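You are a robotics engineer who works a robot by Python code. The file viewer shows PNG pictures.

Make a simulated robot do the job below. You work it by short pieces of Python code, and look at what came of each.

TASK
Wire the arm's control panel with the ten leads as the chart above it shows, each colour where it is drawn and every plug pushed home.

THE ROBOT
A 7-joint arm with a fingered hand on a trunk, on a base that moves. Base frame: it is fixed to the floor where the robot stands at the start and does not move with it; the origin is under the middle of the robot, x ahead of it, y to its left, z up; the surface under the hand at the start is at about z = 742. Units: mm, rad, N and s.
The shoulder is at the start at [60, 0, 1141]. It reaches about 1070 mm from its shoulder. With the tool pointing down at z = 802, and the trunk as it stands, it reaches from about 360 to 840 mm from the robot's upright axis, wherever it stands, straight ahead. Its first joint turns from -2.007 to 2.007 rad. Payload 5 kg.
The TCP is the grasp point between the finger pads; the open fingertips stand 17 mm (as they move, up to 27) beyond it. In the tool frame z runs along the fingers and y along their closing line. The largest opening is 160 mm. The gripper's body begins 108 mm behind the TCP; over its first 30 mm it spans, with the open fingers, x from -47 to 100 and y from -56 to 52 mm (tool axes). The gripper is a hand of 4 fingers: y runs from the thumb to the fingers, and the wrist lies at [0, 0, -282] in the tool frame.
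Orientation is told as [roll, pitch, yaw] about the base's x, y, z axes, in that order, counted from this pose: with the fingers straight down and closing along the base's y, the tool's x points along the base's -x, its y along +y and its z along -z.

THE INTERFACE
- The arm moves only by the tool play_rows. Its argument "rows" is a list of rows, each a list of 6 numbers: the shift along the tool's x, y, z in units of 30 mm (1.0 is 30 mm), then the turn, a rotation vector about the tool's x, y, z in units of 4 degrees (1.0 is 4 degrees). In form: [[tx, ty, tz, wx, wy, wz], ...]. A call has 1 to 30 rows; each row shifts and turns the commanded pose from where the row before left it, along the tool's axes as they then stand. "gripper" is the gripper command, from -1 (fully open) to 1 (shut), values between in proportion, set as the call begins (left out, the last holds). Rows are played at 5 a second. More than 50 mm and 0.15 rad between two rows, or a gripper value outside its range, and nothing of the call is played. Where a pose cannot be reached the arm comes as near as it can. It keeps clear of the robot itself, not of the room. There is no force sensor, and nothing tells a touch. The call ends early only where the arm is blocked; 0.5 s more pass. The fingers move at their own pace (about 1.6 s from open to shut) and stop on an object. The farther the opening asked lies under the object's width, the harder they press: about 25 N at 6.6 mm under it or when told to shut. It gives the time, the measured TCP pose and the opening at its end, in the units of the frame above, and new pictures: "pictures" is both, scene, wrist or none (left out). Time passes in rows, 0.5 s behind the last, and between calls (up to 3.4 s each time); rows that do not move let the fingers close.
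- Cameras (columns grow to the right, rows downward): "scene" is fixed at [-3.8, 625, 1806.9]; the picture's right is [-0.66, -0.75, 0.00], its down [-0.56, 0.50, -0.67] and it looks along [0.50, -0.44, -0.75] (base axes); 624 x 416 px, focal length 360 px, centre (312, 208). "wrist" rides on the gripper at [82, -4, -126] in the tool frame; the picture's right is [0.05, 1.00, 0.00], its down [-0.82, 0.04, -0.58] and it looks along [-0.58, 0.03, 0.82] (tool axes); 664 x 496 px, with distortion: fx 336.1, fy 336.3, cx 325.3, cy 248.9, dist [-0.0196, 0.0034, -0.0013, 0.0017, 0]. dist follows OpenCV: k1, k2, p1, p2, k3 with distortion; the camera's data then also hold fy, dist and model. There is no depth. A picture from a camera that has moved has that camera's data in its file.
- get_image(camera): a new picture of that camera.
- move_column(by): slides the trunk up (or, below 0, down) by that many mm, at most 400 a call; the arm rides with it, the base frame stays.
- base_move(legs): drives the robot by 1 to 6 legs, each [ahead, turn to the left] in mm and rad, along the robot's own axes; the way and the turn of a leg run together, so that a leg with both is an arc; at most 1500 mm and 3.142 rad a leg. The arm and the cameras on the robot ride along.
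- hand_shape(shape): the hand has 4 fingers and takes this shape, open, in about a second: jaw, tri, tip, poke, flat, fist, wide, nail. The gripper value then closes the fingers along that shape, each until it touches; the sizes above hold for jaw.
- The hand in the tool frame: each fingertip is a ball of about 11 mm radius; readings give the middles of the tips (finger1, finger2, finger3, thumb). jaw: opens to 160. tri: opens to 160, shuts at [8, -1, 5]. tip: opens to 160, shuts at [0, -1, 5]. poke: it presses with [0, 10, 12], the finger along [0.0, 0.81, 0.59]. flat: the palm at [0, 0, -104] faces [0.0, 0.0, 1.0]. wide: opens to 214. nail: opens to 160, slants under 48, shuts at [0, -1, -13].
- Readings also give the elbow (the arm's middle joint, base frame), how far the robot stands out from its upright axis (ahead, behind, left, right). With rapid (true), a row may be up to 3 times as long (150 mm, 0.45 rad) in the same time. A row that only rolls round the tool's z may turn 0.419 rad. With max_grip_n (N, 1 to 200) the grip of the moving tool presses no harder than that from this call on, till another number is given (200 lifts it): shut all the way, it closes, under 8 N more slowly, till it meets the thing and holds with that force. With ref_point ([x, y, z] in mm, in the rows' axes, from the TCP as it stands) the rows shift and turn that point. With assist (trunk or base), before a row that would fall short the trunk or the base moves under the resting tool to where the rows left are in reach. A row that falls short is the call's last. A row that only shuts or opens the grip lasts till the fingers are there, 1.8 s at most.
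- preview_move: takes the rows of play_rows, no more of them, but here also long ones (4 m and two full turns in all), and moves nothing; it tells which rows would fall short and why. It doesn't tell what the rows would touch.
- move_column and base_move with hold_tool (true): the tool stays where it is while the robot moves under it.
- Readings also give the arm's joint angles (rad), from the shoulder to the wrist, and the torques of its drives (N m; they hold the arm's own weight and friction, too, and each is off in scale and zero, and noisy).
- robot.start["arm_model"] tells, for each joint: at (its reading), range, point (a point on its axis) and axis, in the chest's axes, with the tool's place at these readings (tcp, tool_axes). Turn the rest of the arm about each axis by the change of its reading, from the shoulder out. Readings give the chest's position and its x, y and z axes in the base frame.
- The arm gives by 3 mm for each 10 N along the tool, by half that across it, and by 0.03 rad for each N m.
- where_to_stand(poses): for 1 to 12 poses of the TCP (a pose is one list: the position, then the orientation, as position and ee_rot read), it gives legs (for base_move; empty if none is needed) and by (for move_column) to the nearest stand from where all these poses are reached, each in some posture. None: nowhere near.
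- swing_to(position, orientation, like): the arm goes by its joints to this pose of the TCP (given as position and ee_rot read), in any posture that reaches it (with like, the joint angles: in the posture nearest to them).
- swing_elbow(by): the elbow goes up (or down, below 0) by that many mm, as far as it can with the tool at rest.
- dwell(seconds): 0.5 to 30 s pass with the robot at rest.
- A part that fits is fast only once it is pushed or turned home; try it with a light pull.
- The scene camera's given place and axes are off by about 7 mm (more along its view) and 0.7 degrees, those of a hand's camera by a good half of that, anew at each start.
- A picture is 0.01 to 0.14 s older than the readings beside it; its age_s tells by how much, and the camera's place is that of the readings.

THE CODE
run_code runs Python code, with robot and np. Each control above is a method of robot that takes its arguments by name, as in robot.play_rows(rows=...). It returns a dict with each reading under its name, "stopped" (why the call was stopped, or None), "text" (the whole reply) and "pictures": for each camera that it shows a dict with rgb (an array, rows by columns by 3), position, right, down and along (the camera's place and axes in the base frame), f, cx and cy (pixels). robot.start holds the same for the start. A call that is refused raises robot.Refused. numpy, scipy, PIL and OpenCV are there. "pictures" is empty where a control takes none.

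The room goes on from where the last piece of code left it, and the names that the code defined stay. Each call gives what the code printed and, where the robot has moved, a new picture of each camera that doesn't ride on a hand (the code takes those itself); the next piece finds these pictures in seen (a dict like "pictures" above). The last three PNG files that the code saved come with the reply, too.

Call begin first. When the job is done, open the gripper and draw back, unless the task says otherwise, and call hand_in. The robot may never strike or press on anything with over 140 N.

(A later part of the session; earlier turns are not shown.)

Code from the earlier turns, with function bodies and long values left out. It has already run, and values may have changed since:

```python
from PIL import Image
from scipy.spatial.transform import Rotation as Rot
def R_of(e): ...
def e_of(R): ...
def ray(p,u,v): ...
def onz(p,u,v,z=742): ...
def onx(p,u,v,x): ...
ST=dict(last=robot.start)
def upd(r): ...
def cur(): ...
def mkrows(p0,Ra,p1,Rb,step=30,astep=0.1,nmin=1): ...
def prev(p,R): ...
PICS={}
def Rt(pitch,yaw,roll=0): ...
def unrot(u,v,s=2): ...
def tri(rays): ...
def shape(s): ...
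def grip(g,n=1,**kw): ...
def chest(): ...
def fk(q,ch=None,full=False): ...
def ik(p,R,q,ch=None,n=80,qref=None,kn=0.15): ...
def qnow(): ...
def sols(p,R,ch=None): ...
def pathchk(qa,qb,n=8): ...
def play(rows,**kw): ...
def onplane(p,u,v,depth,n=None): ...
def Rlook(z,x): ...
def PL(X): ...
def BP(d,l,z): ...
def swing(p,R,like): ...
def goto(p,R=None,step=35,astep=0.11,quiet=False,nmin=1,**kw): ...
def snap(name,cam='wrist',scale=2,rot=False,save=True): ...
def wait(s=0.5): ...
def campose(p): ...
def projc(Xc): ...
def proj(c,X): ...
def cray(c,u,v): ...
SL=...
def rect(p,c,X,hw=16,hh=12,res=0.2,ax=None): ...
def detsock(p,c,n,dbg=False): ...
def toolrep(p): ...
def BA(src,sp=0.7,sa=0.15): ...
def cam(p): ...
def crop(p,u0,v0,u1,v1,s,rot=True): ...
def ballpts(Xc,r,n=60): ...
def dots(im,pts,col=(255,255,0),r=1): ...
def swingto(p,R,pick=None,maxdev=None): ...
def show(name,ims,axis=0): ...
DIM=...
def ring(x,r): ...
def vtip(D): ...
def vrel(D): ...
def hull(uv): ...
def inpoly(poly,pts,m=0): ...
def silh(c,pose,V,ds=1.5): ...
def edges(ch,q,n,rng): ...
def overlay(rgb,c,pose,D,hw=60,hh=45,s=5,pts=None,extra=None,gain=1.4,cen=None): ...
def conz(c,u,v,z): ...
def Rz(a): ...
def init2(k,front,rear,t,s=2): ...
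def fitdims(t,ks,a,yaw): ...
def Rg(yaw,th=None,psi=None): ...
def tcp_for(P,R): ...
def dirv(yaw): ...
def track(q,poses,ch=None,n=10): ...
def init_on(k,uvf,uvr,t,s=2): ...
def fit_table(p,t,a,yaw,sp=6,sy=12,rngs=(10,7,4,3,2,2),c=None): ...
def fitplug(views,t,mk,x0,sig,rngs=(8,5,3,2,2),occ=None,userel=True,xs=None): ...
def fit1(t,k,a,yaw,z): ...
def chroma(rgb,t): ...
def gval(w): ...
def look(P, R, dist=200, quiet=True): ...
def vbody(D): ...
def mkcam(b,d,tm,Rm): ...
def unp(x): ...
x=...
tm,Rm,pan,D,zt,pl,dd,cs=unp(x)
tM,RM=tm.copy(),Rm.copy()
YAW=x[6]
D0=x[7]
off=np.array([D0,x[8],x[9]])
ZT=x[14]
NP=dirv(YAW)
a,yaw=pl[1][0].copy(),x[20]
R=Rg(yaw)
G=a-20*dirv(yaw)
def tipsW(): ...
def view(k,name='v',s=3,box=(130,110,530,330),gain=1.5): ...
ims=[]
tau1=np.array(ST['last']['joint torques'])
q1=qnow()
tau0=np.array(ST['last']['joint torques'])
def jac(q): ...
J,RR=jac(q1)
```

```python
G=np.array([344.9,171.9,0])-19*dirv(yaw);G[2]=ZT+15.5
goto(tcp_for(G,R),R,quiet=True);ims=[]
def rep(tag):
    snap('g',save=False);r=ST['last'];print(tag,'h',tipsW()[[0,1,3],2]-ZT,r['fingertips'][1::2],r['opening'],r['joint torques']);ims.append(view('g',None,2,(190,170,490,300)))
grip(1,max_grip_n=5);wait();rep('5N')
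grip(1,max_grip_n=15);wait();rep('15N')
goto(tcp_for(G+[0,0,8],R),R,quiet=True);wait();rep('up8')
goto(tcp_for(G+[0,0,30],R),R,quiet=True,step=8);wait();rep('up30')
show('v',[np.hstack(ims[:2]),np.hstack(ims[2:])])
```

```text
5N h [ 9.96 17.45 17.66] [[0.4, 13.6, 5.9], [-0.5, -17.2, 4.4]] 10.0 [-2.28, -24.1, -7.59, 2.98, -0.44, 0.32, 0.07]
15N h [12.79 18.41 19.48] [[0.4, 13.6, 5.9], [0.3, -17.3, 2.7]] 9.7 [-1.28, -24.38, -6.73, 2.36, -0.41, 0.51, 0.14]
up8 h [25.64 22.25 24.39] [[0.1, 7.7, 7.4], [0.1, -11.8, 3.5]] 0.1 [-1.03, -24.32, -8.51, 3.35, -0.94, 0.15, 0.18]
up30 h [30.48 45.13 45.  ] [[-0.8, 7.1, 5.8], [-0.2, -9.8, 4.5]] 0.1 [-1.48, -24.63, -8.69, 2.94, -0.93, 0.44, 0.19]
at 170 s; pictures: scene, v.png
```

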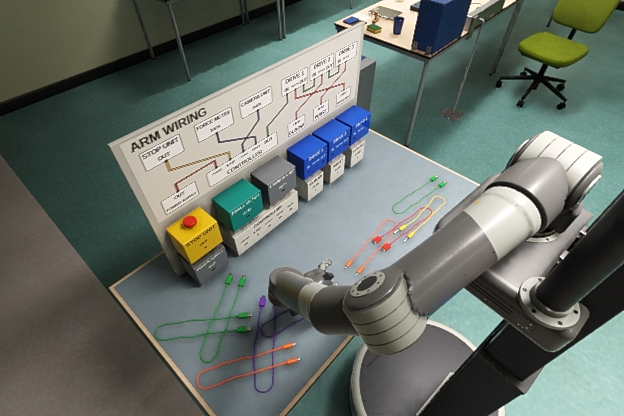

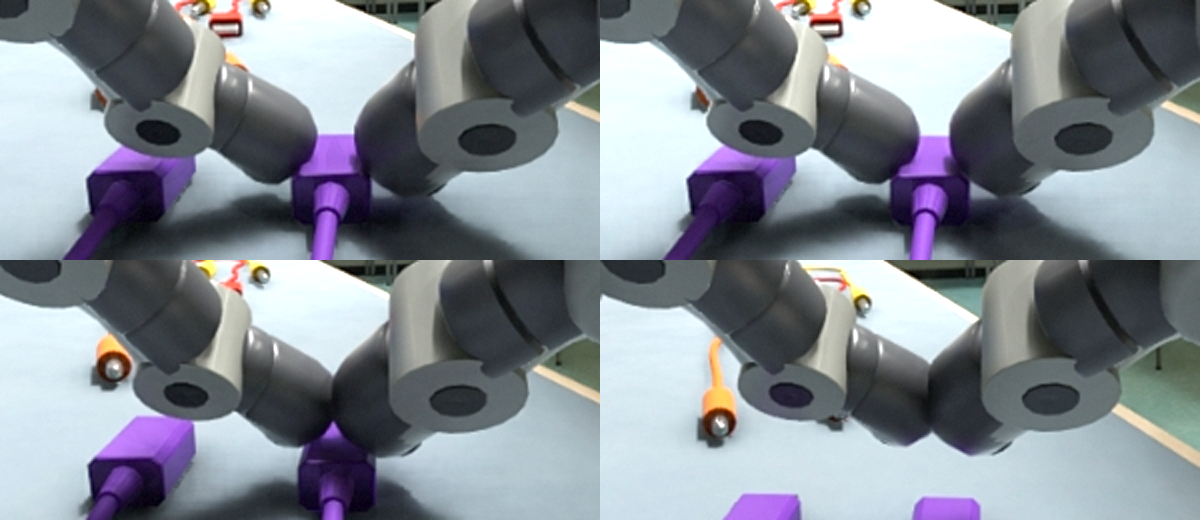

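```python
grip(gval(30),max_grip_n=200)
goto(cur()[0]+[0,0,70],quiet=True)
PF=np.array([560,40,0.])
swingto(PF+[0,0,870],Rt(20,6))
def tau(): return np.array(ST['last']['joint torques'])
def force(t0,q=None):
    J,_=jac(qnow());Wt=np.array([1,1,1,1,2,2,2.]);return -np.linalg.lstsq(J[:3].T*Wt[:,None],(tau()-t0)*Wt,rcond=None)[0]
def probe(pitch,roll,yaw=6):
    R=Rt(pitch,yaw,roll);tips=np.array(ST['last']['fingertips']);pp=(tips[1]+tips[3])/2
    goto(PF+[0,0,ZT+45]-R@pp,R,quiet=True);goto(PF+[0,0,ZT+22]-R@pp,R,quiet=True);t0=tau();out=[]
    for h in np.arange(19,3,-2.):
        goto(PF+[0,0,ZT+h]-R@pp,R,quiet=True);F=force(t0)
        if F[2]>5: out.append((h,F[2],*(tipsW()[[0,1,3],2]-ZT)))
        if F[2]>11: break
    print(ST['last']['shape'],'pitch',pitch,'roll',roll,[np.round(o,1).tolist() for o in out])
    goto(PF+[0,0,ZT+40]-R@pp,R,quiet=True)
for pi,ro in[(0,0),(15,0),(30,4),(40,5)]: probe(pi,ro)
```

```text
like [-0.23  1.08 -0.15  2.05 -0.22 -0.41 -1.07] path max depth 561 min z 832
path unsafe
tip pitch 0 roll 0 [[13.0, 6.9, 34.2, 13.5, 15.8], [11.0, 10.3, 34.0, 13.3, 15.6], [9.0, 12.5, 33.4, 13.0, 15.7]]
tip pitch 15 roll 0 [[15.0, 6.0, 27.1, 14.5, 16.7], [13.0, 6.5, 25.9, 14.3, 16.9], [11.0, 15.2, 24.9, 13.4, 16.6]]
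tip pitch 30 roll 4 [[15.0, 10.8, 27.5, 18.9, 17.5], [13.0, 12.1, 26.3, 18.5, 17.4]]
tip pitch 40 roll 5 [[15.0, 7.1, 21.1, 18.8, 17.6], [13.0, 12.5, 20.2, 18.4, 17.6]]
at 193 s; pictures: scene
```

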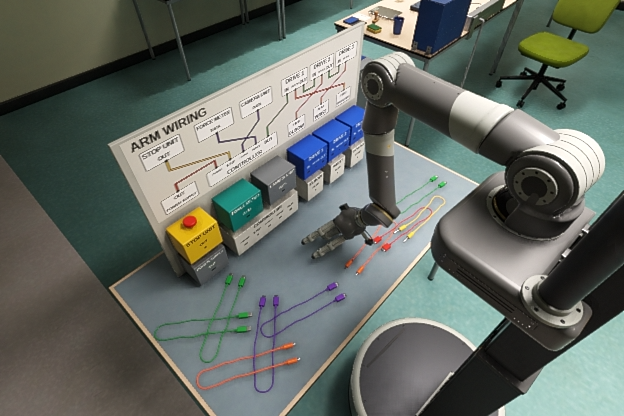

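```python
def swingto(p,R,pick=None):
    qs=sols(p,R); q0=qnow()
    if not qs: raise Exception('no solution')
    qs.sort(key=lambda q:np.abs(q-q0).sum()+2*abs(q[2])+3*max(0,abs(q[6])-2.4)+3*max(0,abs(q[4])-2.2))
    return safeswing(p,R,qs[0 if pick is None else pick])
def safeswing(p,R,q):
    q0=qnow()
    P=np.array([PL(fk(q0+(q-q0)*s)[0]) for s in np.linspace(0,1,15)]); print('like',q,'path max depth %.0f min z %.0f'%(P[:,0].max(),P[:,2].min()))
    if P[:,0].max()>max(630,P[0,0]+3,P[-1,0]+3) or P[:,2].min()<min(860,P[0,2]-10,P[-1,2]-10): raise Exception('path unsafe')
    return swing(p,R,q)
goto(PF+[0,0,ZT+70],Rt(0,6),quiet=True);shape('nail');grip(gval(26));print(ST['last']['fingertips'])
for pi,ro in[(0,0),(0,3),(15,5),(30,8),(40,10)]: probe(pi,ro)
print(ST['last']['fingertips'])
snap('g',save=False);view('g')
```

```text
[[30.1, 120.7, -12.1], [-0.2, 20.7, -13.3], [-30.1, 123.4, -13.6], [0.7, -24.8, -14.6]]
nail pitch 0 roll 0 [[11.0, 6.8, 15.2, 12.4, 14.2], [9.0, 10.8, 14.0, 10.5, 13.5], [7.0, 13.7, 13.7, 10.2, 13.9]]
nail pitch 0 roll 3 [[9.0, 7.2, 19.2, 11.0, 11.2], [7.0, 12.4, 20.8, 13.0, 14.4]]
nail pitch 15 roll 5 [[11.0, 6.9, 18.0, 14.5, 13.5], [9.0, 9.4, 16.6, 13.6, 12.6], [7.0, 14.3, 16.4, 13.7, 12.9]]
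nail pitch 30 roll 8 [[15.0, 6.3, 19.4, 20.8, 16.9], [13.0, 7.2, 17.3, 18.9, 14.8], [11.0, 10.0, 15.0, 17.1, 13.7], [9.0, 16.5, 14.6, 16.8, 14.3]]
nail pitch 40 roll 10 [[13.0, 8.9, 14.5, 19.9, 15.2], [11.0, 11.1, 13.2, 18.8, 15.5]]
[[30.9, 125.2, -14.7], [-1.1, 24.5, -11.3], [-29.7, 123.8, -15.2], [-0.5, -26.4, -13.7]]
at 232 s; pictures: scene, v.png
```

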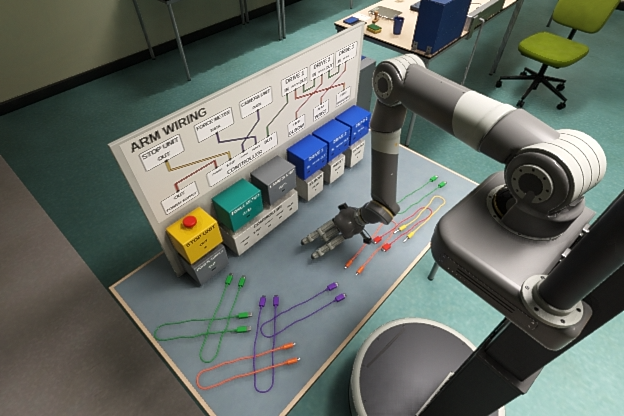

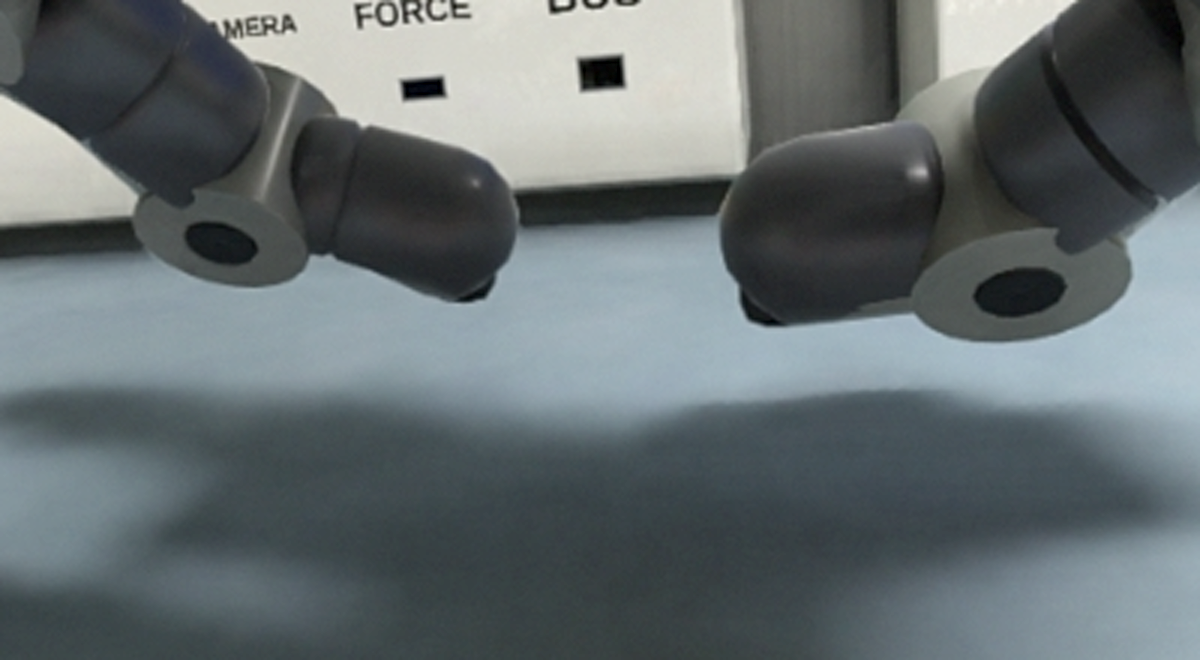

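```python
R=Rt(35,6,0);pp=np.array([0,-1,-13.5])
goto(PF+[0,0,ZT+50]-R@pp,R,quiet=True);goto(PF+[0,0,ZT+36]-R@pp,R,quiet=True);t0=tau()
for h in np.arange(33,5,-3.):
    goto(PF+[0,0,ZT+h]-R@pp,R,quiet=True);F=force(t0)
    print(h,'F',F,'h',tipsW()[[0,1,3],2]-ZT,ST['last']['fingertips'][0],'aerr',np.degrees(Rot.from_matrix(cur()[1]@R.T).as_rotvec()))
    if F[2]>18: break
goto(PF+[0,0,ZT+50]-R@pp,R,quiet=True)
for i in range(5): print(wait()['fingertips'])
```

```text
33.0 F [-1.23 -0.08  1.58] h [15.65 31.47 32.82] [30.9, 125.2, -14.7] aerr [-0.14 -0.02  0.09]
30.0 F [-0.6   0.25  0.49] h [12.72 28.48 29.84] [30.9, 125.2, -14.7] aerr [-0.15  0.09  0.09]
27.0 F [-0.92  0.12  1.59] h [10.32 26.   27.32] [30.9, 125.2, -14.7] aerr [-0.1   0.1   0.12]
24.0 F [0.9  0.47 1.91] h [ 9.42 22.86 23.85] [30.0, 124.8, -16.0] aerr [0.27 0.14 0.04]
21.0 F [-0.42 -0.69  5.7 ] h [ 9.65 22.5  22.82] [30.4, 124.4, -15.3] aerr [1.   0.38 0.05]
18.0 F [ 0.28 -2.48  8.11] h [ 8.85 19.86 19.65] [30.2, 126.2, -16.0] aerr [1.61 0.49 0.02]
15.0 F [ 0.4  -2.13 11.6 ] h [ 7.38 18.34 17.37] [30.5, 125.0, -14.4] aerr [2.44 0.73 0.03]
12.0 F [-1.79 -3.18 15.99] h [ 9.5  17.93 16.59] [30.0, 125.0, -16.1] aerr [2.85 0.94 0.38]
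9.0 F [ 0.86 -7.04 17.49] h [ 9.88 16.16 16.52] [29.6, 129.4, -18.6] aerr [ 2.72  0.75 -0.06]
6.0 F [ 1.69 -9.36 22.35] h [ 8.64 13.93 14.32] [29.8, 131.4, -20.5] aerr [ 2.45  0.67 -0.2 ]
[[29.6, 124.3, -13.6], [-1.1, 24.5, -11.3], [-29.7, 123.8, -15.2], [-0.1, -26.1, -14.6]]
[[29.8, 122.7, -13.0], [-1.1, 24.5, -11.3], [-29.7, 123.8, -15.2], [-0.1, -26.1, -14.6]]
[[29.8, 122.7, -13.0], [-1.1, 24.5, -11.3], [-29.7, 123.8, -15.2], [-0.1, -26.1, -14.6]]
[[29.8, 122.7, -13.0], [-1.1, 24.5, -11.3], [-29.7, 123.8, -15.2], [-0.1, -26.1, -14.6]]
[[29.8, 122.7, -13.0], [-1.1, 24.5, -11.3], [-29.7, 123.8, -15.2], [-0.1, -26.1, -14.6]]
at 245 s; pictures: scene
```

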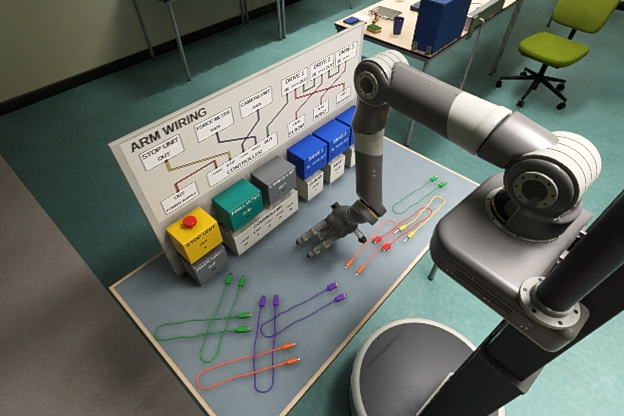

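```python
goto(cur()[0]+[0,0,80],quiet=True);shape('tip');grip(gval(24))
a=np.array([344.9,172.5,ZT+6]);yaw=-101.7
R=Rg(yaw);G=a-16*dirv(yaw);G[2]=ZT+16.5
pre=tcp_for(G+[0,0,110],R)
qs=sols(pre,R);print(qs)
q=[q for q in qs if q[5]<0 and q[4]>0]
q=q[0] if q else qs[0]
safeswing(pre,R,q)
goto(tcp_for(G+[0,0,25],R),R,quiet=True);wait();snap('g',save=False)
a,yaw=fit_table(PICS['g'],'p',a,yaw,4,6,(8,5,3,2,2));R=Rg(yaw);G=a-16*dirv(yaw);G[2]=ZT+16.5
goto(tcp_for(G,R),R,quiet=True,step=12);grip(1,max_grip_n=3);wait()
snap('g',save=False);i1=view('g',None,2,(190,170,490,300))
G2=G+40*dirv(yaw)+12*dirv(yaw-90)
goto(tcp_for(G2,R),R,quiet=True,step=6)
snap('g',save=False);i2=view('g',None,2,(190,170,490,300));print(ST['last']['opening'])
grip(gval(26));goto(tcp_for(G2+[0,0,40],R),R,quiet=True);wait();snap('g',save=False)
a,yaw=fit_table(PICS['g'],'p',G2+16*dirv(yaw),yaw)
show('v',[np.hstack([i1,i2]),view('g',None,3,(130,80,530,260))])
```

```text
[array([-1.01,  1.24, -0.14,  1.75, -0.53,  0.93,  1.12]), array([-1.2 ,  1.28, -0.36,  1.75, -2.85, -0.9 , -1.79]), array([-0.66,  1.25,  0.25,  1.75,  2.65, -1.14, -1.1 ])]
like [-0.66  1.25  0.25  1.75  2.65 -1.14 -1.1 ] path max depth 603 min z 856
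swung [348.9, 190.1, 870.8] [-0.628, 1.262, 0.279, 1.745, 2.618, -1.164, -1.072] None
table fit [343.39 172.77 747.24] yaw -105.7 n 18 mad 0.16
8.3
table fit [322.99 141.59 747.04] yaw -104.1 n 116 mad 0.19
at 264 s; pictures: scene, v.png
```

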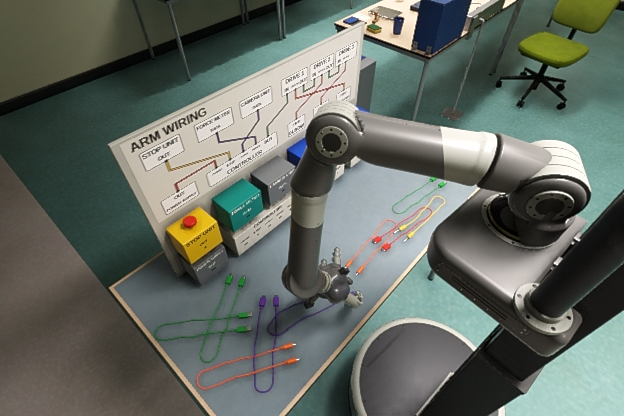

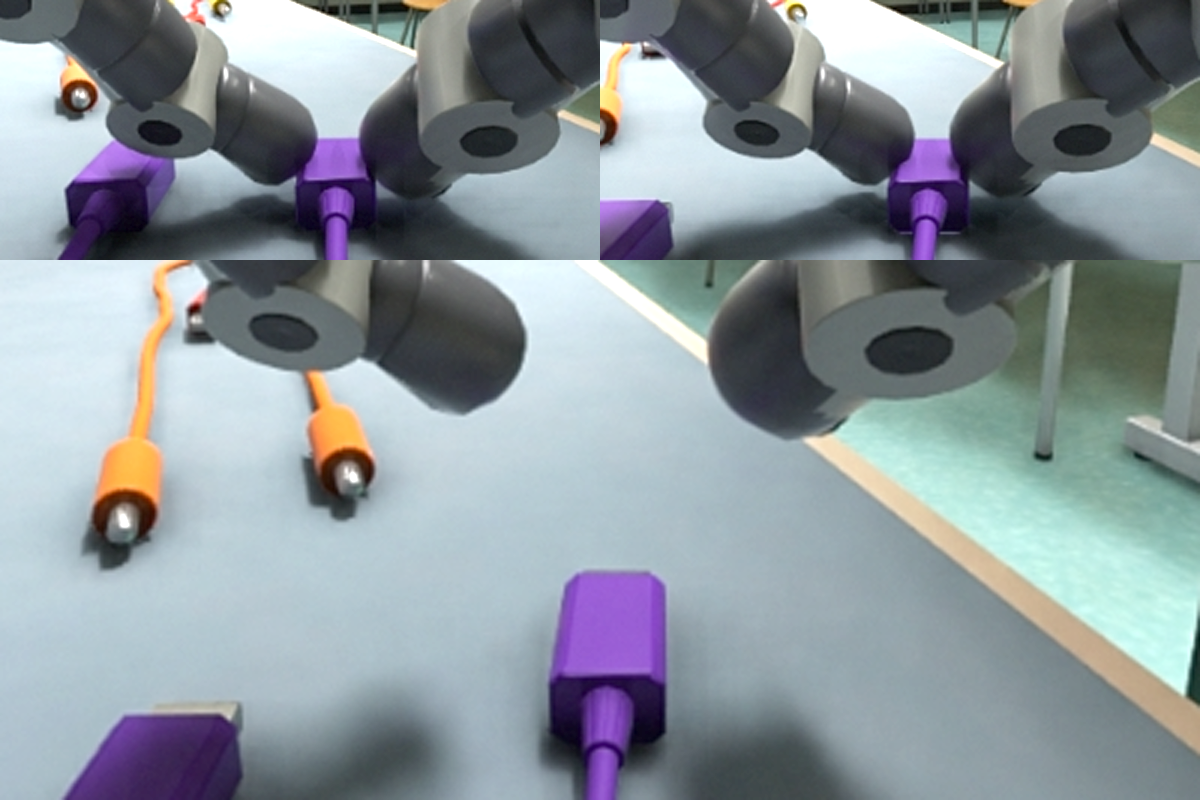

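```python
goto(cur()[0]+[0,0,25],quiet=True);shape('nail');grip(gval(27),max_grip_n=200)
PN=np.array([0,-1,-13.5])
def Rn(yaw,th,roll=0): return Rot.from_rotvec(dirv(yaw)*np.radians(roll)).as_matrix()@Rt(th,yaw)
R=Rn(yaw,40,2);G=a-21*dirv(yaw);G[2]=ZT
goto(G+[0,0,36]-R@PN,R,quiet=True);t0=tau();ims=[]
def rel(a,yaw): 
    T=tipsW()-[a[0],a[1],ZT];return np.c_[T@dirv(yaw),T@dirv(yaw+90),T[:,2]][[0,1,3]].round(1).tolist()
for h in(24,18,14,11,8):
    goto(G+[0,0,h]-R@PN,R,quiet=True);F=force(t0);print(h,'F',F,rel(a,yaw),ST['last']['fingertips'][0])
    if h<12: snap('g',save=False);ims.append(view('g',None,2,(190,190,490,340)))
show('v',ims,1)
```

```text
24 F [-0.13 -0.45  1.08] [[-42.7, 128.3, 9.5], [-17.3, 25.8, 21.8], [-18.9, -24.7, 21.6]] [30.4, 125.6, -15.4]
18 F [-1.59 -1.33  7.58] [[-42.7, 127.9, 9.0], [-18.0, 24.1, 17.8], [-20.1, -25.6, 17.3]] [29.3, 126.6, -16.7]
14 F [-2.32 -0.84 10.32] [[-42.8, 127.6, 7.8], [-17.9, 23.7, 14.5], [-19.9, -26.0, 13.1]] [29.3, 126.6, -16.7]
11 F [-2.55 -2.24 16.14] [[-42.6, 128.6, 8.9], [-17.7, 24.7, 15.5], [-20.5, -25.3, 15.3]] [29.3, 126.6, -16.7]
8 F [-3.31 -3.56 25.61] [[-43.4, 128.3, 8.6], [-17.9, 24.3, 15.7], [-19.5, -25.0, 14.4]] [30.1, 126.7, -16.3]
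at 273 s; pictures: scene, v.png
```

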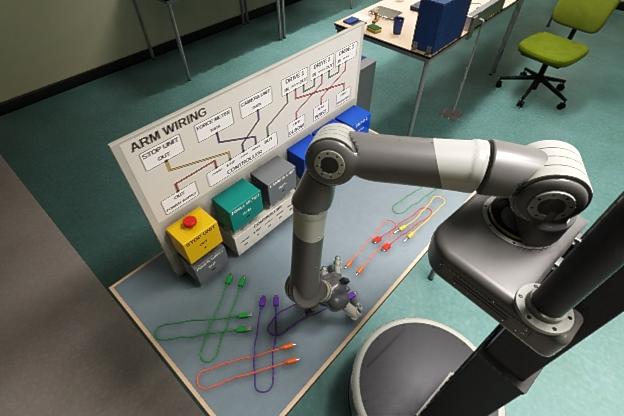

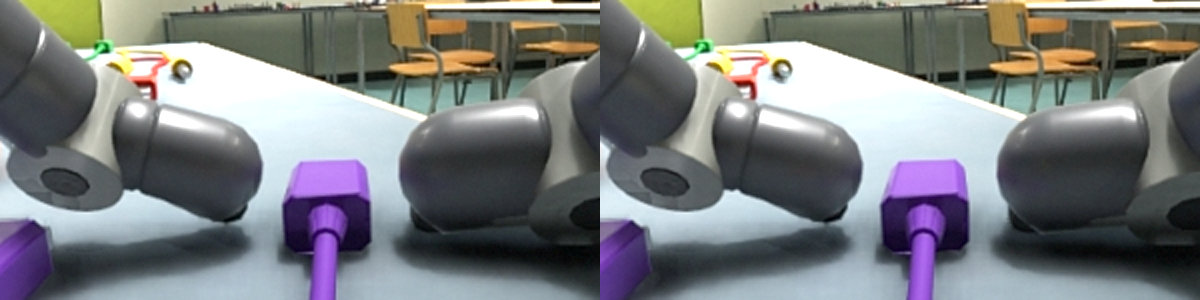

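```python
R=Rn(yaw,40,-1)
goto(G+[0,0,12]-R@PN,R,quiet=True);ims=[]
def rep(tag):
    snap('g',save=False);r=ST['last'];print(tag,rel(a,yaw),r['fingertips'][1::2],r['opening'],'F',force(t0));ims.append(view('g',None,2,(190,190,490,340)))
rep('open')
grip(1,max_grip_n=5);wait();rep('5N')
R2=Rn(yaw,40,4)
goto(G+[0,0,22]-R2@PN,R2,quiet=True,step=5);wait();rep('up8')
goto(G+[0,0,45]-R2@PN,R2,quiet=True,step=8);wait();rep('up30')
show('v',[np.hstack(ims[:2]),np.hstack(ims[2:])])
```

```text
open [[-43.2, 126.5, 8.9], [-20.1, 27.0, 18.4], [-21.4, -23.4, 16.3]] [[0.5, 23.7, -11.4], [0.4, -26.8, -13.0]] 26.9 F [ 3.18 -0.65 21.74]
5N [[-43.7, 127.9, 8.5], [-19.3, 15.9, 17.5], [-21.1, -17.4, 17.4]] [[0.1, 14.5, -12.0], [0.0, -18.8, -14.4]] 9.4 F [-0.17 -0.93 19.63]
up8 [[-38.8, 120.8, 10.0], [-19.0, 16.5, 23.5], [-20.4, -16.8, 22.6]] [[0.1, 14.5, -12.0], [0.0, -18.8, -14.4]] 8.9 F [2.97 0.77 2.43]
up30 [[-43.4, 125.8, 36.2], [-16.7, 9.7, 45.0], [-19.2, -10.6, 44.5]] [[-0.9, 8.6, -11.2], [0.4, -11.7, -13.6]] 0.0 F [ 0.06 -0.15  0.4 ]
at 279 s; pictures: scene, v.png
```

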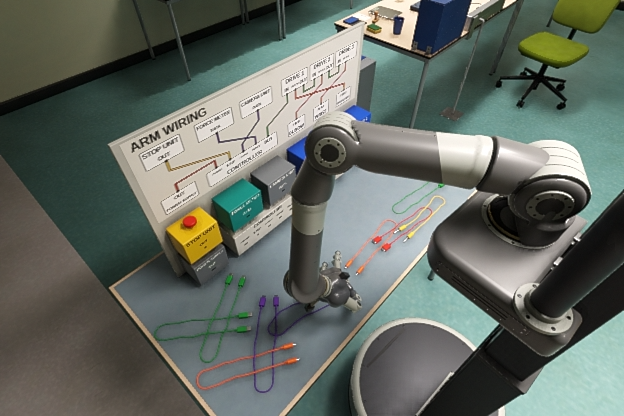

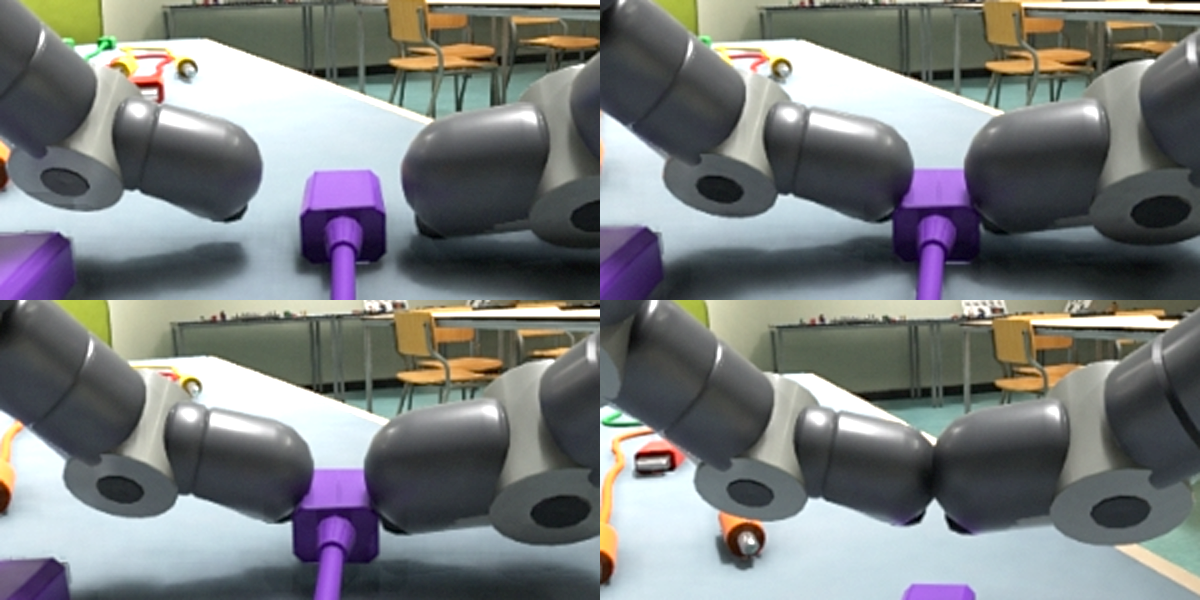

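```python
grip(gval(28),max_grip_n=200)
R=Rn(yaw,0,0);goto(G+[0,0,50]-R@PN,R,quiet=True);wait();snap('g',save=False)
a,yaw=fit_table(PICS['g'],'p',a,yaw);o1=ST['ov']
R=Rn(yaw,0,0);G=a-15*dirv(yaw);G[2]=ZT
goto(G+[0,0,22]-R@PN,R,quiet=True);t0=tau();ims=[]
goto(G+[0,0,10]-R@PN,R,quiet=True,step=6)
def rep(tag):
    snap('g',save=False);r=ST['last'];print(tag,rel(a,yaw),r['fingertips'][1::2],r['opening'],'F',force(t0));ims.append(view('g',None,2,(190,170,490,320)))
rep('open')
grip(1,max_grip_n=5);wait();rep('5N')
goto(G+[0,0,20]-R@PN,R,quiet=True,step=8);wait();rep('up8')
goto(G+[0,0,45]-R@PN,R,quiet=True,step=8);wait();rep('up30')
show('v',[np.hstack(ims[:2]),np.hstack(ims[2:])])
```

```text
table fit [322.46 141.43 747.33] yaw -110.3 n 125 mad 0.11
open [[-44.0, 128.4, 13.9], [-14.0, 27.1, 11.5], [-13.5, -23.6, 13.7]] [[0.0, 23.7, -11.7], [-0.4, -27.0, -13.9]] 28.6 F [ 0.87 -0.78  9.46]
5N [[-45.1, 126.2, 13.0], [-15.7, 16.8, 11.0], [-14.5, -20.8, 13.0]] [[0.7, 15.6, -11.9], [-0.5, -22.0, -13.8]] 15.0 F [-0.67 -0.24  9.76]
up8 [[-44.0, 110.0, 10.1], [-14.4, 18.7, 20.3], [-14.1, -16.4, 21.5]] [[0.2, 15.1, -12.1], [-0.1, -19.9, -13.7]] 12.2 F [ 3.95 -1.96  3.76]
up30 [[-43.6, 101.5, 31.5], [-14.3, 16.7, 45.0], [-13.9, -18.3, 46.6]] [[0.2, 15.1, -12.1], [-0.1, -19.9, -13.7]] 12.2 F [ 0.11 -0.26  1.16]
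at 289 s; pictures: scene, v.png
```

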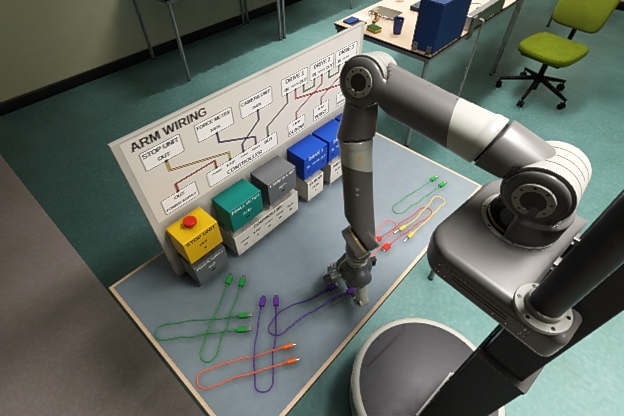

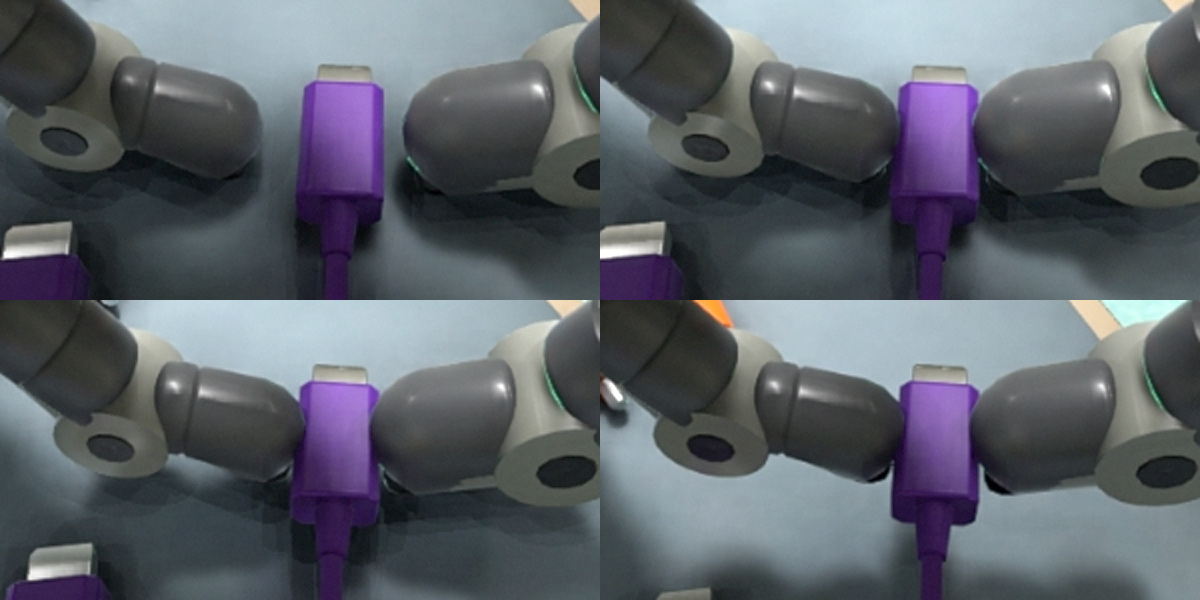

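```python
CT=(tM,RM)
def tipocc(tips,c=None):
    out=[]
    for i,r,sg in((1,11.3,1),(3,13.6,-1)):
        T=np.array(tips[i]);dz=0 if T[2]<-5 else -1
        pts=np.r_[ballpts((T-tM)@RM,r,24),ballpts((T+[0,sg*18,dz*16]-tM)@RM,r,24)];out.append(pts[hull(pts)])
    return out
def fit_hand(p,t,pose0,sp=(3,2,3),sa=(6,10,6),rngs=(10,7,4,3,2,2),quiet=False):
    D=DIM[t];cen=np.array([-D['L']*0.6,0,0])
    def mk(x):
        Rr=pose0[1]@Rot.from_rotvec(np.radians(x[3:])).as_matrix()
        return (pose0[0]+pose0[1]@(cen+x[:3])-Rr@cen,Rr),D
    sa=list(sa)
    if D['rd']: sa[0]=0.1
    x,info=fitplug([(p['rgb'],(tM,RM))],t,mk,np.zeros(6),list(sp)+sa,rngs=rngs,occ=tipocc(p['tips']))
    pose=mk(x)[0]
    T=(np.array(p['tips'])[[1,3]]-pose[0])@pose[1]
    if not quiet: print('hand fit d',x,'sd',info['sd'],'n',info['n'],info['nin'],'mad %.2f'%info['mad'],'tips in plug',T.round(1).tolist())
    ST['ov']=overlay(p['rgb'],(tM,RM),pose,D,hw=75,hh=55,s=4,pts=info['pts'])
    return pose
def totool(pose,tp=None):
    t,R=cur() if tp is None else tp;return R.T@(pose[0]-t),R.T@pose[1]
def toworld(pose,tp=None):
    t,R=cur() if tp is None else tp;return t+R@pose[0],R@pose[1]
ph=totool((a,Rz(yaw)),(G+[0,0,12]-R@PN,R))
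ph=fit_hand(PICS['g'],'p',ph);o1=ST['ov']
aA,yA=np.array([389.4,165,ZT+6]),-101
def tool_for(ph,Pw,Rw):
    R=Rw@ph[1].T;return Pw-R@ph[0],R
t_,R_=tool_for(ph,aA+[0,0,45]+25*dirv(yA),Rz(yA));print(np.degrees(e_of(R_)))
goto(t_,R_,quiet=True,step=15);wait();snap('g',save=False)
aA,yA=fit_table(PICS['g'],'p',aA,yA);o2=ST['ov']
ph=fit_hand(PICS['g'],'p',ph)
show('v',[o1,ST['ov']],1);show('v2',[o2])
```

```text
hand fit d [-3.08 -1.01 -1.58  1.6  -1.68  0.  ] sd [0.33 0.1  0.56 1.08 1.49 0.4 ] n 93 92 mad 0.10 tips in plug [[-12.0, 17.3, 5.3], [-11.6, -17.7, 7.9]]
[  -1.6     1.68 -101.02]
table fit [389.06 163.77 748.93] yaw -100.6 n 123 mad 0.41
hand fit d [ 0.12 -0.   -0.08 -0.02 -0.18  0.08] sd [0.3  0.1  0.56 1.08 1.44 0.4 ] n 95 93 mad 0.12 tips in plug [[-12.0, 17.3, 5.4], [-11.7, -17.7, 7.9]]
at 292 s; pictures: scene, v.png, v2.png
```

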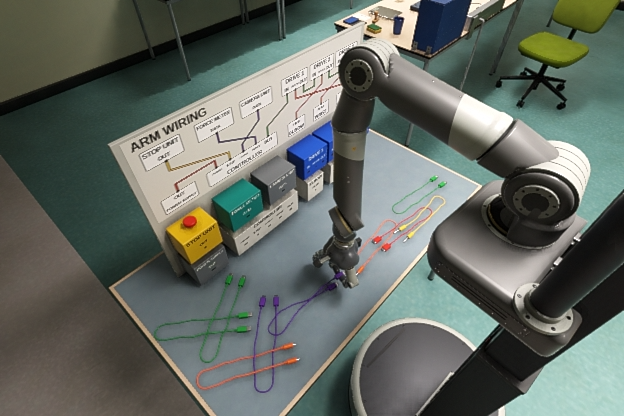

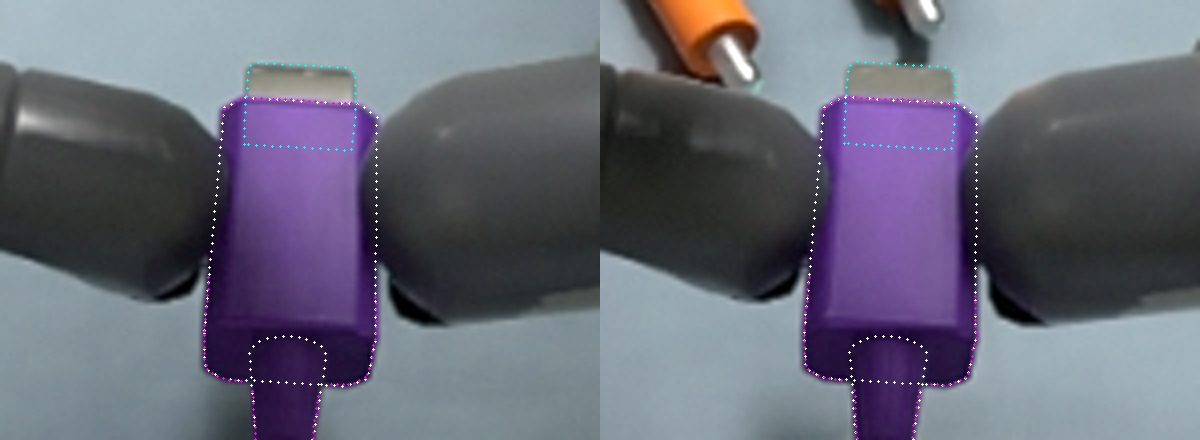

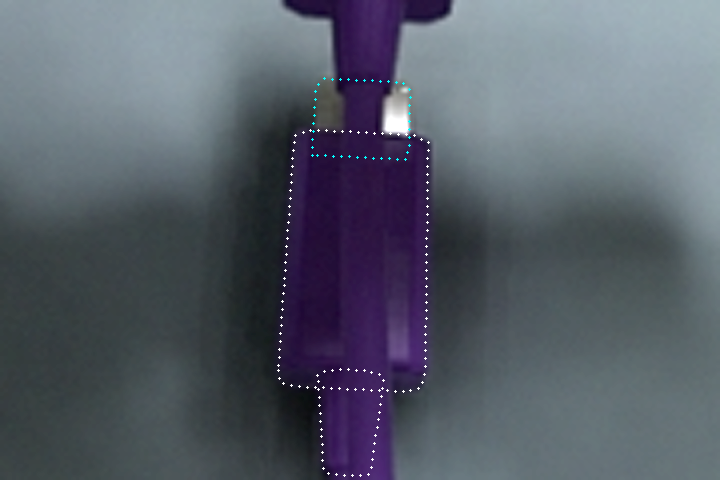

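```python
def camc(p): t,R=p['cmd'];return t+R@tM,R@RM
aA,yA=fit_table(PICS['g'],'p',[389.3,164.8],-101,c=camc(PICS['g']))
top=np.array([aA[0],aA[1],ZT+18])+1*dirv(yA)
t_,R_=tool_for(ph,top+[0,0,10],Rz(yA));goto(t_,R_,quiet=True,step=15);t0=tau();ims=[];a,yaw=top,yA
rep('above')
t_,R_=tool_for(ph,top+[0,0,-0.5],Rz(yA));goto(t_,R_,quiet=True,step=4);rep('down')
grip(gval(27));rep('open')
goto(t_+[0,0,25],R_,quiet=True,step=12);rep('up')
show('v',[np.hstack(ims[:2]),np.hstack(ims[2:])])
```

```text
table fit [389.01 167.07 748.85] yaw -100.5 n 123 mad 0.41
above [[-39.3, 100.6, 16.9], [-9.8, 16.1, 31.9], [-9.5, -18.9, 34.5]] [[0.2, 15.1, -12.1], [-0.1, -19.9, -13.7]] 12.2 F [-0. -0. -0.]
down [[-39.4, 101.7, 11.4], [-10.1, 17.0, 25.2], [-9.7, -18.0, 27.2]] [[0.2, 15.1, -12.1], [-0.1, -19.9, -13.7]] 12.2 F [-0.6   0.49  4.1 ]
open [[-39.6, 124.7, 20.4], [-8.6, 25.8, 21.6], [-10.1, -24.0, 24.7]] [[-1.5, 24.2, -12.3], [0.1, -25.7, -13.9]] 26.7 F [ 0.49  0.27 -3.84]
up [[-40.8, 123.3, 46.9], [-9.7, 25.7, 47.5], [-11.2, -24.1, 50.6]] [[-1.5, 24.2, -12.3], [0.1, -25.7, -13.9]] 26.7 F [ 0.11  0.15 -0.81]
at 296 s; pictures: scene, v.png
```

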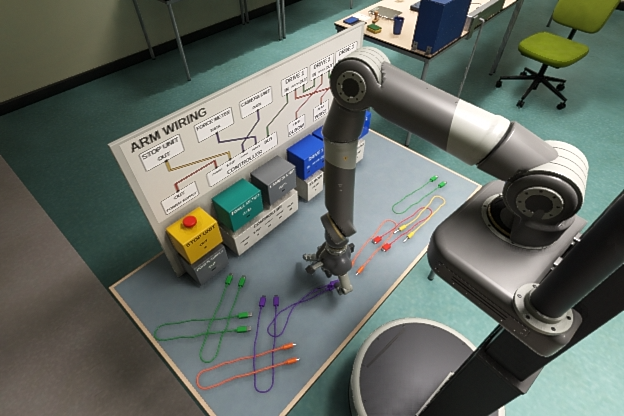

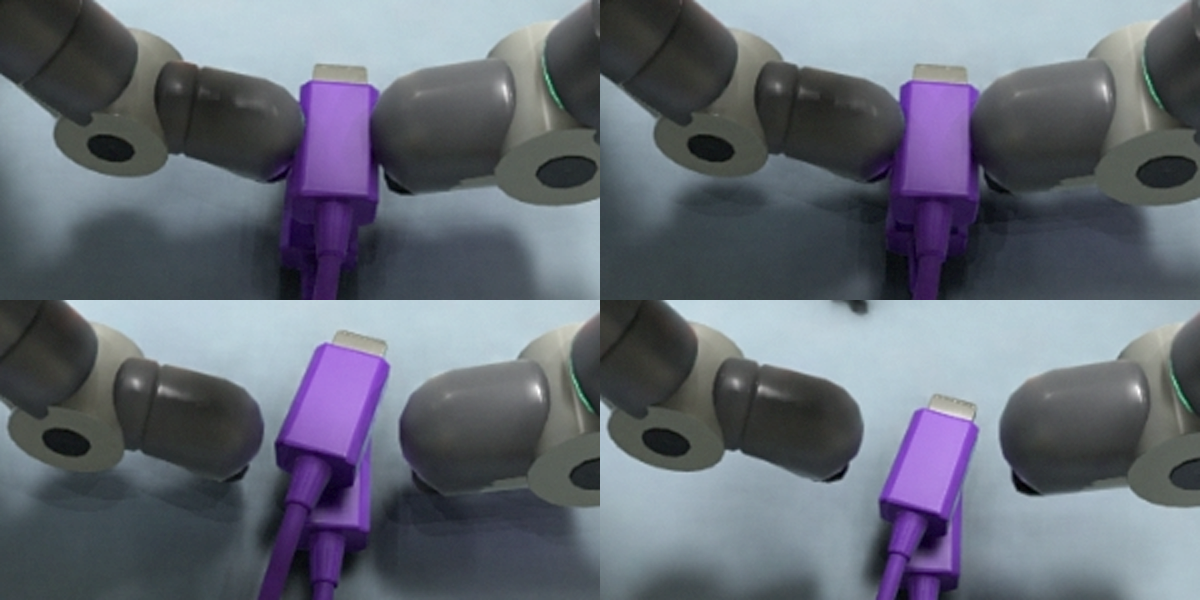

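```python
def fit_free(p,t,a,yaw,sp=(6,6,1.5),sa=(3,4,12),rngs=(12,8,5,3,2,2),c=None,R0_=None):
    D=DIM[t];c=cam(p) if c is None else c;cen=np.array([-D['L']/2,0,0]);Rb=Rz(yaw) if R0_ is None else R0_;m0=np.array(a,float)+Rb@cen
    def mk(x):
        Rr=Rb@Rot.from_rotvec(np.radians(x[3:])).as_matrix();return (m0+x[:3]-Rr@cen,Rr),D
    sa=list(sa)
    if D['rd']: sa[0]=0.1
    x,info=fitplug([(p['rgb'],c)],t,mk,np.zeros(6),list(sp)+sa,rngs=rngs,occ=tipocc(p['tips']))
    pose=mk(x)[0];e=Rot.from_matrix(pose[1]).as_euler('xyz',degrees=True)
    print('free fit',pose[0]-[0,0,ZT],'rpy',e,'n',info['n'],info['nin'],'mad %.2f'%info['mad'])
    ST['ov']=overlay(p['rgb'],c,pose,D,hw=75,hh=55,s=4,pts=info['pts']);return pose
def yaw_of(pose): return np.degrees(np.arctan2(pose[1][1,0],pose[1][0,0]))
pw=fit_free(PICS['g'],'p',top+10*dirv(yA)+4*dirv(yA-90),yA-14,c=camc(PICS['g']));o1=ST['ov']
goto(cur()[0]+[0,0,30],quiet=True);shape('tip');grip(gval(28),max_grip_n=200)
yaw=yaw_of(pw);R=Rg(yaw);G=pw[0]-20*pw[1][:,0]
goto(tcp_for(G+[0,0,35],R),R,quiet=True);goto(tcp_for(G+[0,0,14],R),R,quiet=True);wait();snap('g',save=False)
pw=fit_free(PICS['g'],'p',pw[0],yaw,c=camc(PICS['g']),sp=(3,3,2),rngs=(6,4,3,2,2));show('v',[o1,ST['ov']],1)
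```

```text
free fit [384.64 156.86  17.42] rpy [   1.94    0.15 -115.69] n 101 99 mad 0.12
free fit [383.02 155.69  18.83] rpy [   0.26    0.27 -115.17] n 75 73 mad 0.15
at 305 s; pictures: scene, v.png
```

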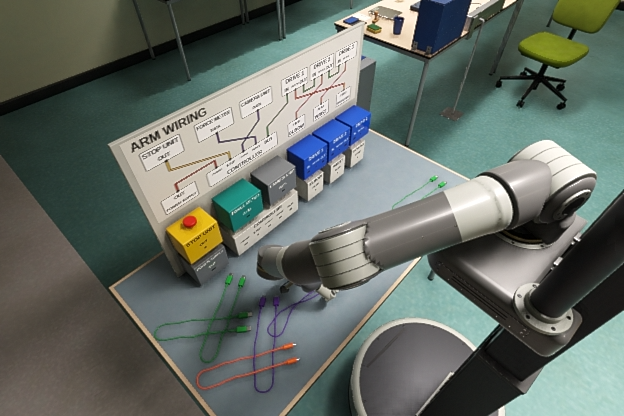

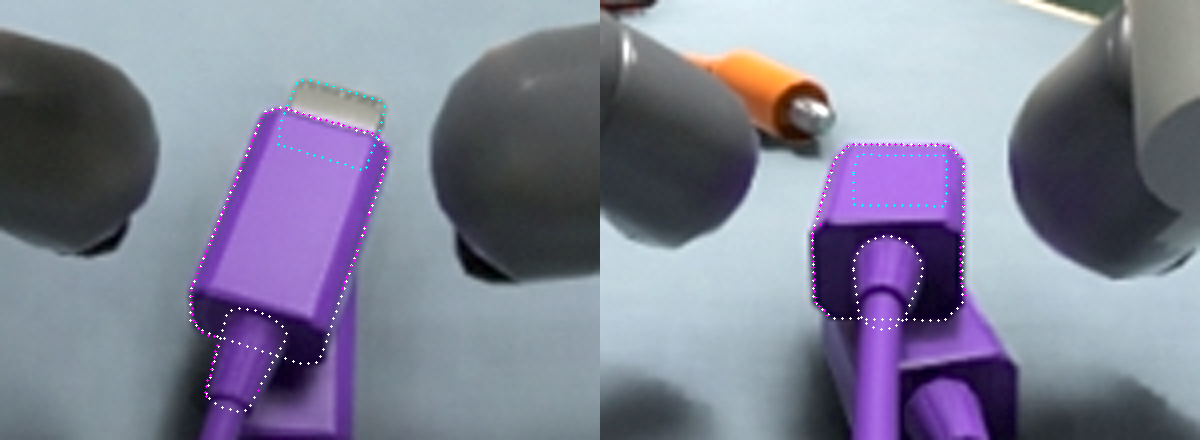

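```python
yaw=yaw_of(pw);R=Rg(yaw);G=pw[0]-21*pw[1][:,0];a=pw[0];ims=[]
goto(tcp_for(G,R),R,quiet=True,step=7);t0=tau();rep('open')
ph=fit_hand(PICS['g'],'p',totool(pw,ST['cmd']),rngs=(5,3,2,2))
grip(1,max_grip_n=5);wait();rep('5N');ph=fit_hand(PICS['g'],'p',ph,rngs=(5,3,2,2))
goto(tcp_for(G+[0,0,25],R),R,quiet=True,step=8);wait();rep('up');ph=fit_hand(PICS['g'],'p',ph,rngs=(5,3,2,2))
grip(1,max_grip_n=22);wait();rep('22N');ph=fit_hand(PICS['g'],'p',ph,rngs=(5,3,2,2))
wait(3);snap('g',save=False);ph=fit_hand(PICS['g'],'p',ph,rngs=(5,3,2,2));print(ST['last']['fingertips'])
show('v',[np.hstack(ims[:2]),np.hstack(ims[2:])]);show('v2',[ST['ov']])
```

```text
open [[-60.3, 121.1, 18.7], [-19.6, 24.9, 18.3], [-20.0, -26.4, 17.9]] [[-0.5, 24.0, 7.2], [0.1, -27.2, 4.1]] 27.5 F [-0. -0. -0.]
hand fit d [ 0.13  0.7  -0.73  0.71 -0.12  0.04] sd [1.39 0.15 0.43 1.07 0.64 0.44] n 74 69 mad 0.21 tips in plug [[-20.0, 23.9, -0.1], [-20.5, -27.4, 0.2]]
5N [[-52.5, 109.6, 10.4], [-20.6, 17.2, 18.3], [-20.8, -18.7, 18.1]] [[0.2, 16.3, 6.6], [0.4, -19.5, 4.3]] 12.9 F [ 1.24 -0.98  0.23]
hand fit d [-0.32 -0.98  0.54 -0.97  0.97 -0.78] sd [2.58 0.61 0.89 1.38 2.03 2.19] n 27 27 mad 0.03 tips in plug [[-20.6, 17.1, -0.7], [-20.3, -18.7, -0.8]]
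up [[-53.5, 110.0, 34.4], [-20.5, 17.4, 42.4], [-20.7, -18.4, 42.4]] [[0.2, 16.3, 6.6], [0.4, -19.5, 4.3]] 12.9 F [-0.17 -0.09  0.34]
hand fit d [-0.33 -0.58  0.18  0.75 -0.02  1.87] sd [2.53 0.42 0.75 0.97 0.86 1.19] n 39 39 mad 0.08 tips in plug [[-19.7, 17.8, -1.1], [-20.5, -18.1, -0.7]]
22N [[-50.6, 103.5, 31.2], [-20.8, 16.3, 42.2], [-21.2, -17.0, 43.0]] [[0.4, 15.1, 6.5], [0.3, -18.1, 3.6]] 12.3 F [-0.17 -0.71 -0.67]
hand fit d [-0.39  0.26  0.45 -0.76  0.13  0.62] sd [2.74 0.83 0.81 1.25 0.92 3.19] n 32 32 mad 0.04 tips in plug [[-19.3, 16.4, -1.4], [-20.7, -16.9, -0.8]]
hand fit d [-0.41 -0.04  0.11 -0.01  0.12  0.09] sd [2.74 0.84 0.8  1.26 0.91 3.25] n 33 33 mad 0.03 tips in plug [[-18.8, 16.4, -1.6], [-20.4, -16.8, -0.9]]
[[30.0, 95.5, 3.6], [0.4, 15.1, 6.5], [-28.8, 96.2, 4.4], [0.3, -18.1, 3.6]]
at 313 s; pictures: scene, v.png, v2.png
```

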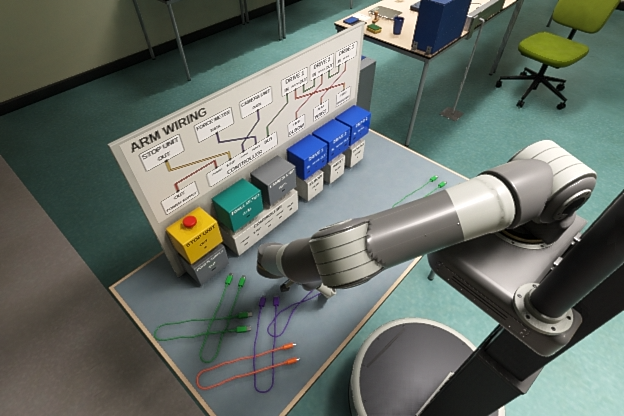

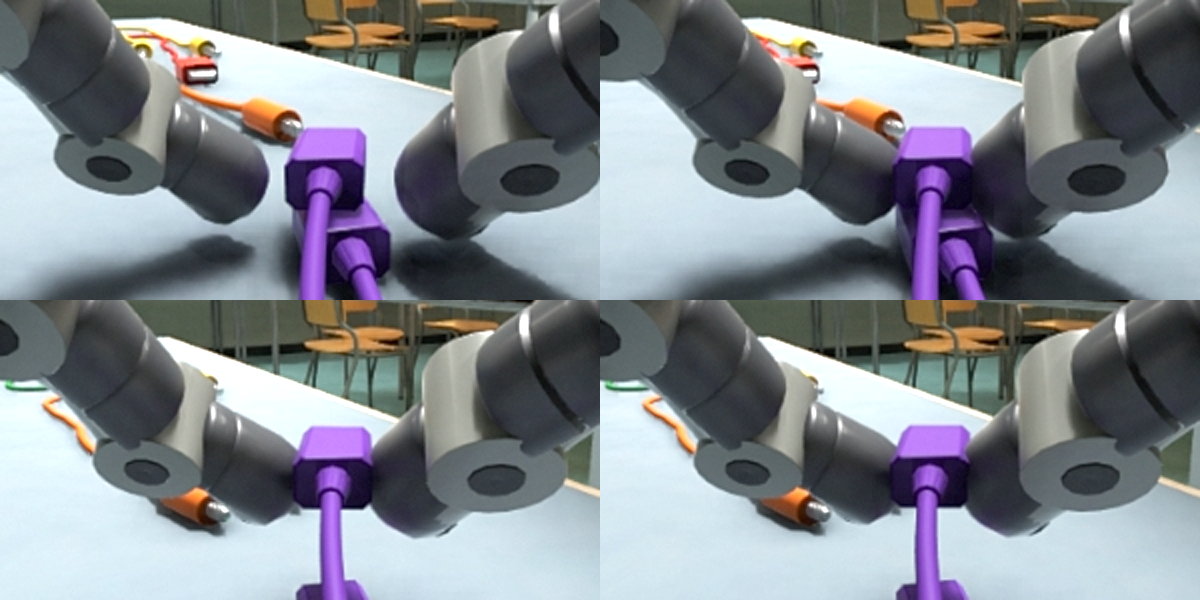

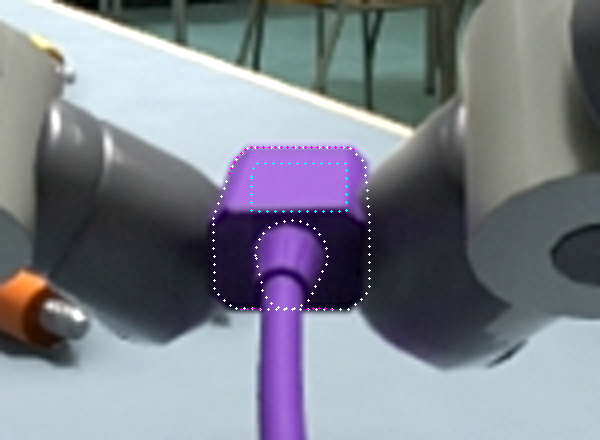

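```python
for g in (gval(8),gval(5),1):
    grip(g,max_grip_n=200);print(ST['last']['opening'],ST['last']['fingertips']);wait(2);print(ST['last']['opening'],ST['last']['fingertips'])
snap('g',save=False);view('g',s=3,box=(190,170,490,320))
```

```text
12.2 [[30.0, 95.5, 3.6], [0.4, 15.1, 6.5], [-30.1, 95.1, 4.7], [-0.2, -19.0, 3.7]]
12.1 [[30.0, 95.5, 3.6], [-0.2, 15.8, 6.1], [-30.0, 93.9, 4.7], [-0.2, -19.0, 3.7]]
12.2 [[30.0, 95.5, 3.6], [-0.1, 15.4, 5.3], [-30.5, 95.5, 3.8], [0.0, -18.1, 4.2]]
12.2 [[30.0, 94.4, 4.0], [-0.1, 15.4, 5.3], [-29.7, 94.4, 4.0], [0.0, -18.1, 4.2]]
12.2 [[30.0, 94.4, 4.0], [-0.1, 15.4, 5.3], [-29.7, 94.4, 4.0], [0.0, -18.1, 4.2]]
12.2 [[30.0, 94.4, 4.0], [-0.1, 15.4, 5.3], [-29.7, 94.4, 4.0], [0.0, -18.1, 4.2]]
at 321 s; pictures: scene, v.png
```

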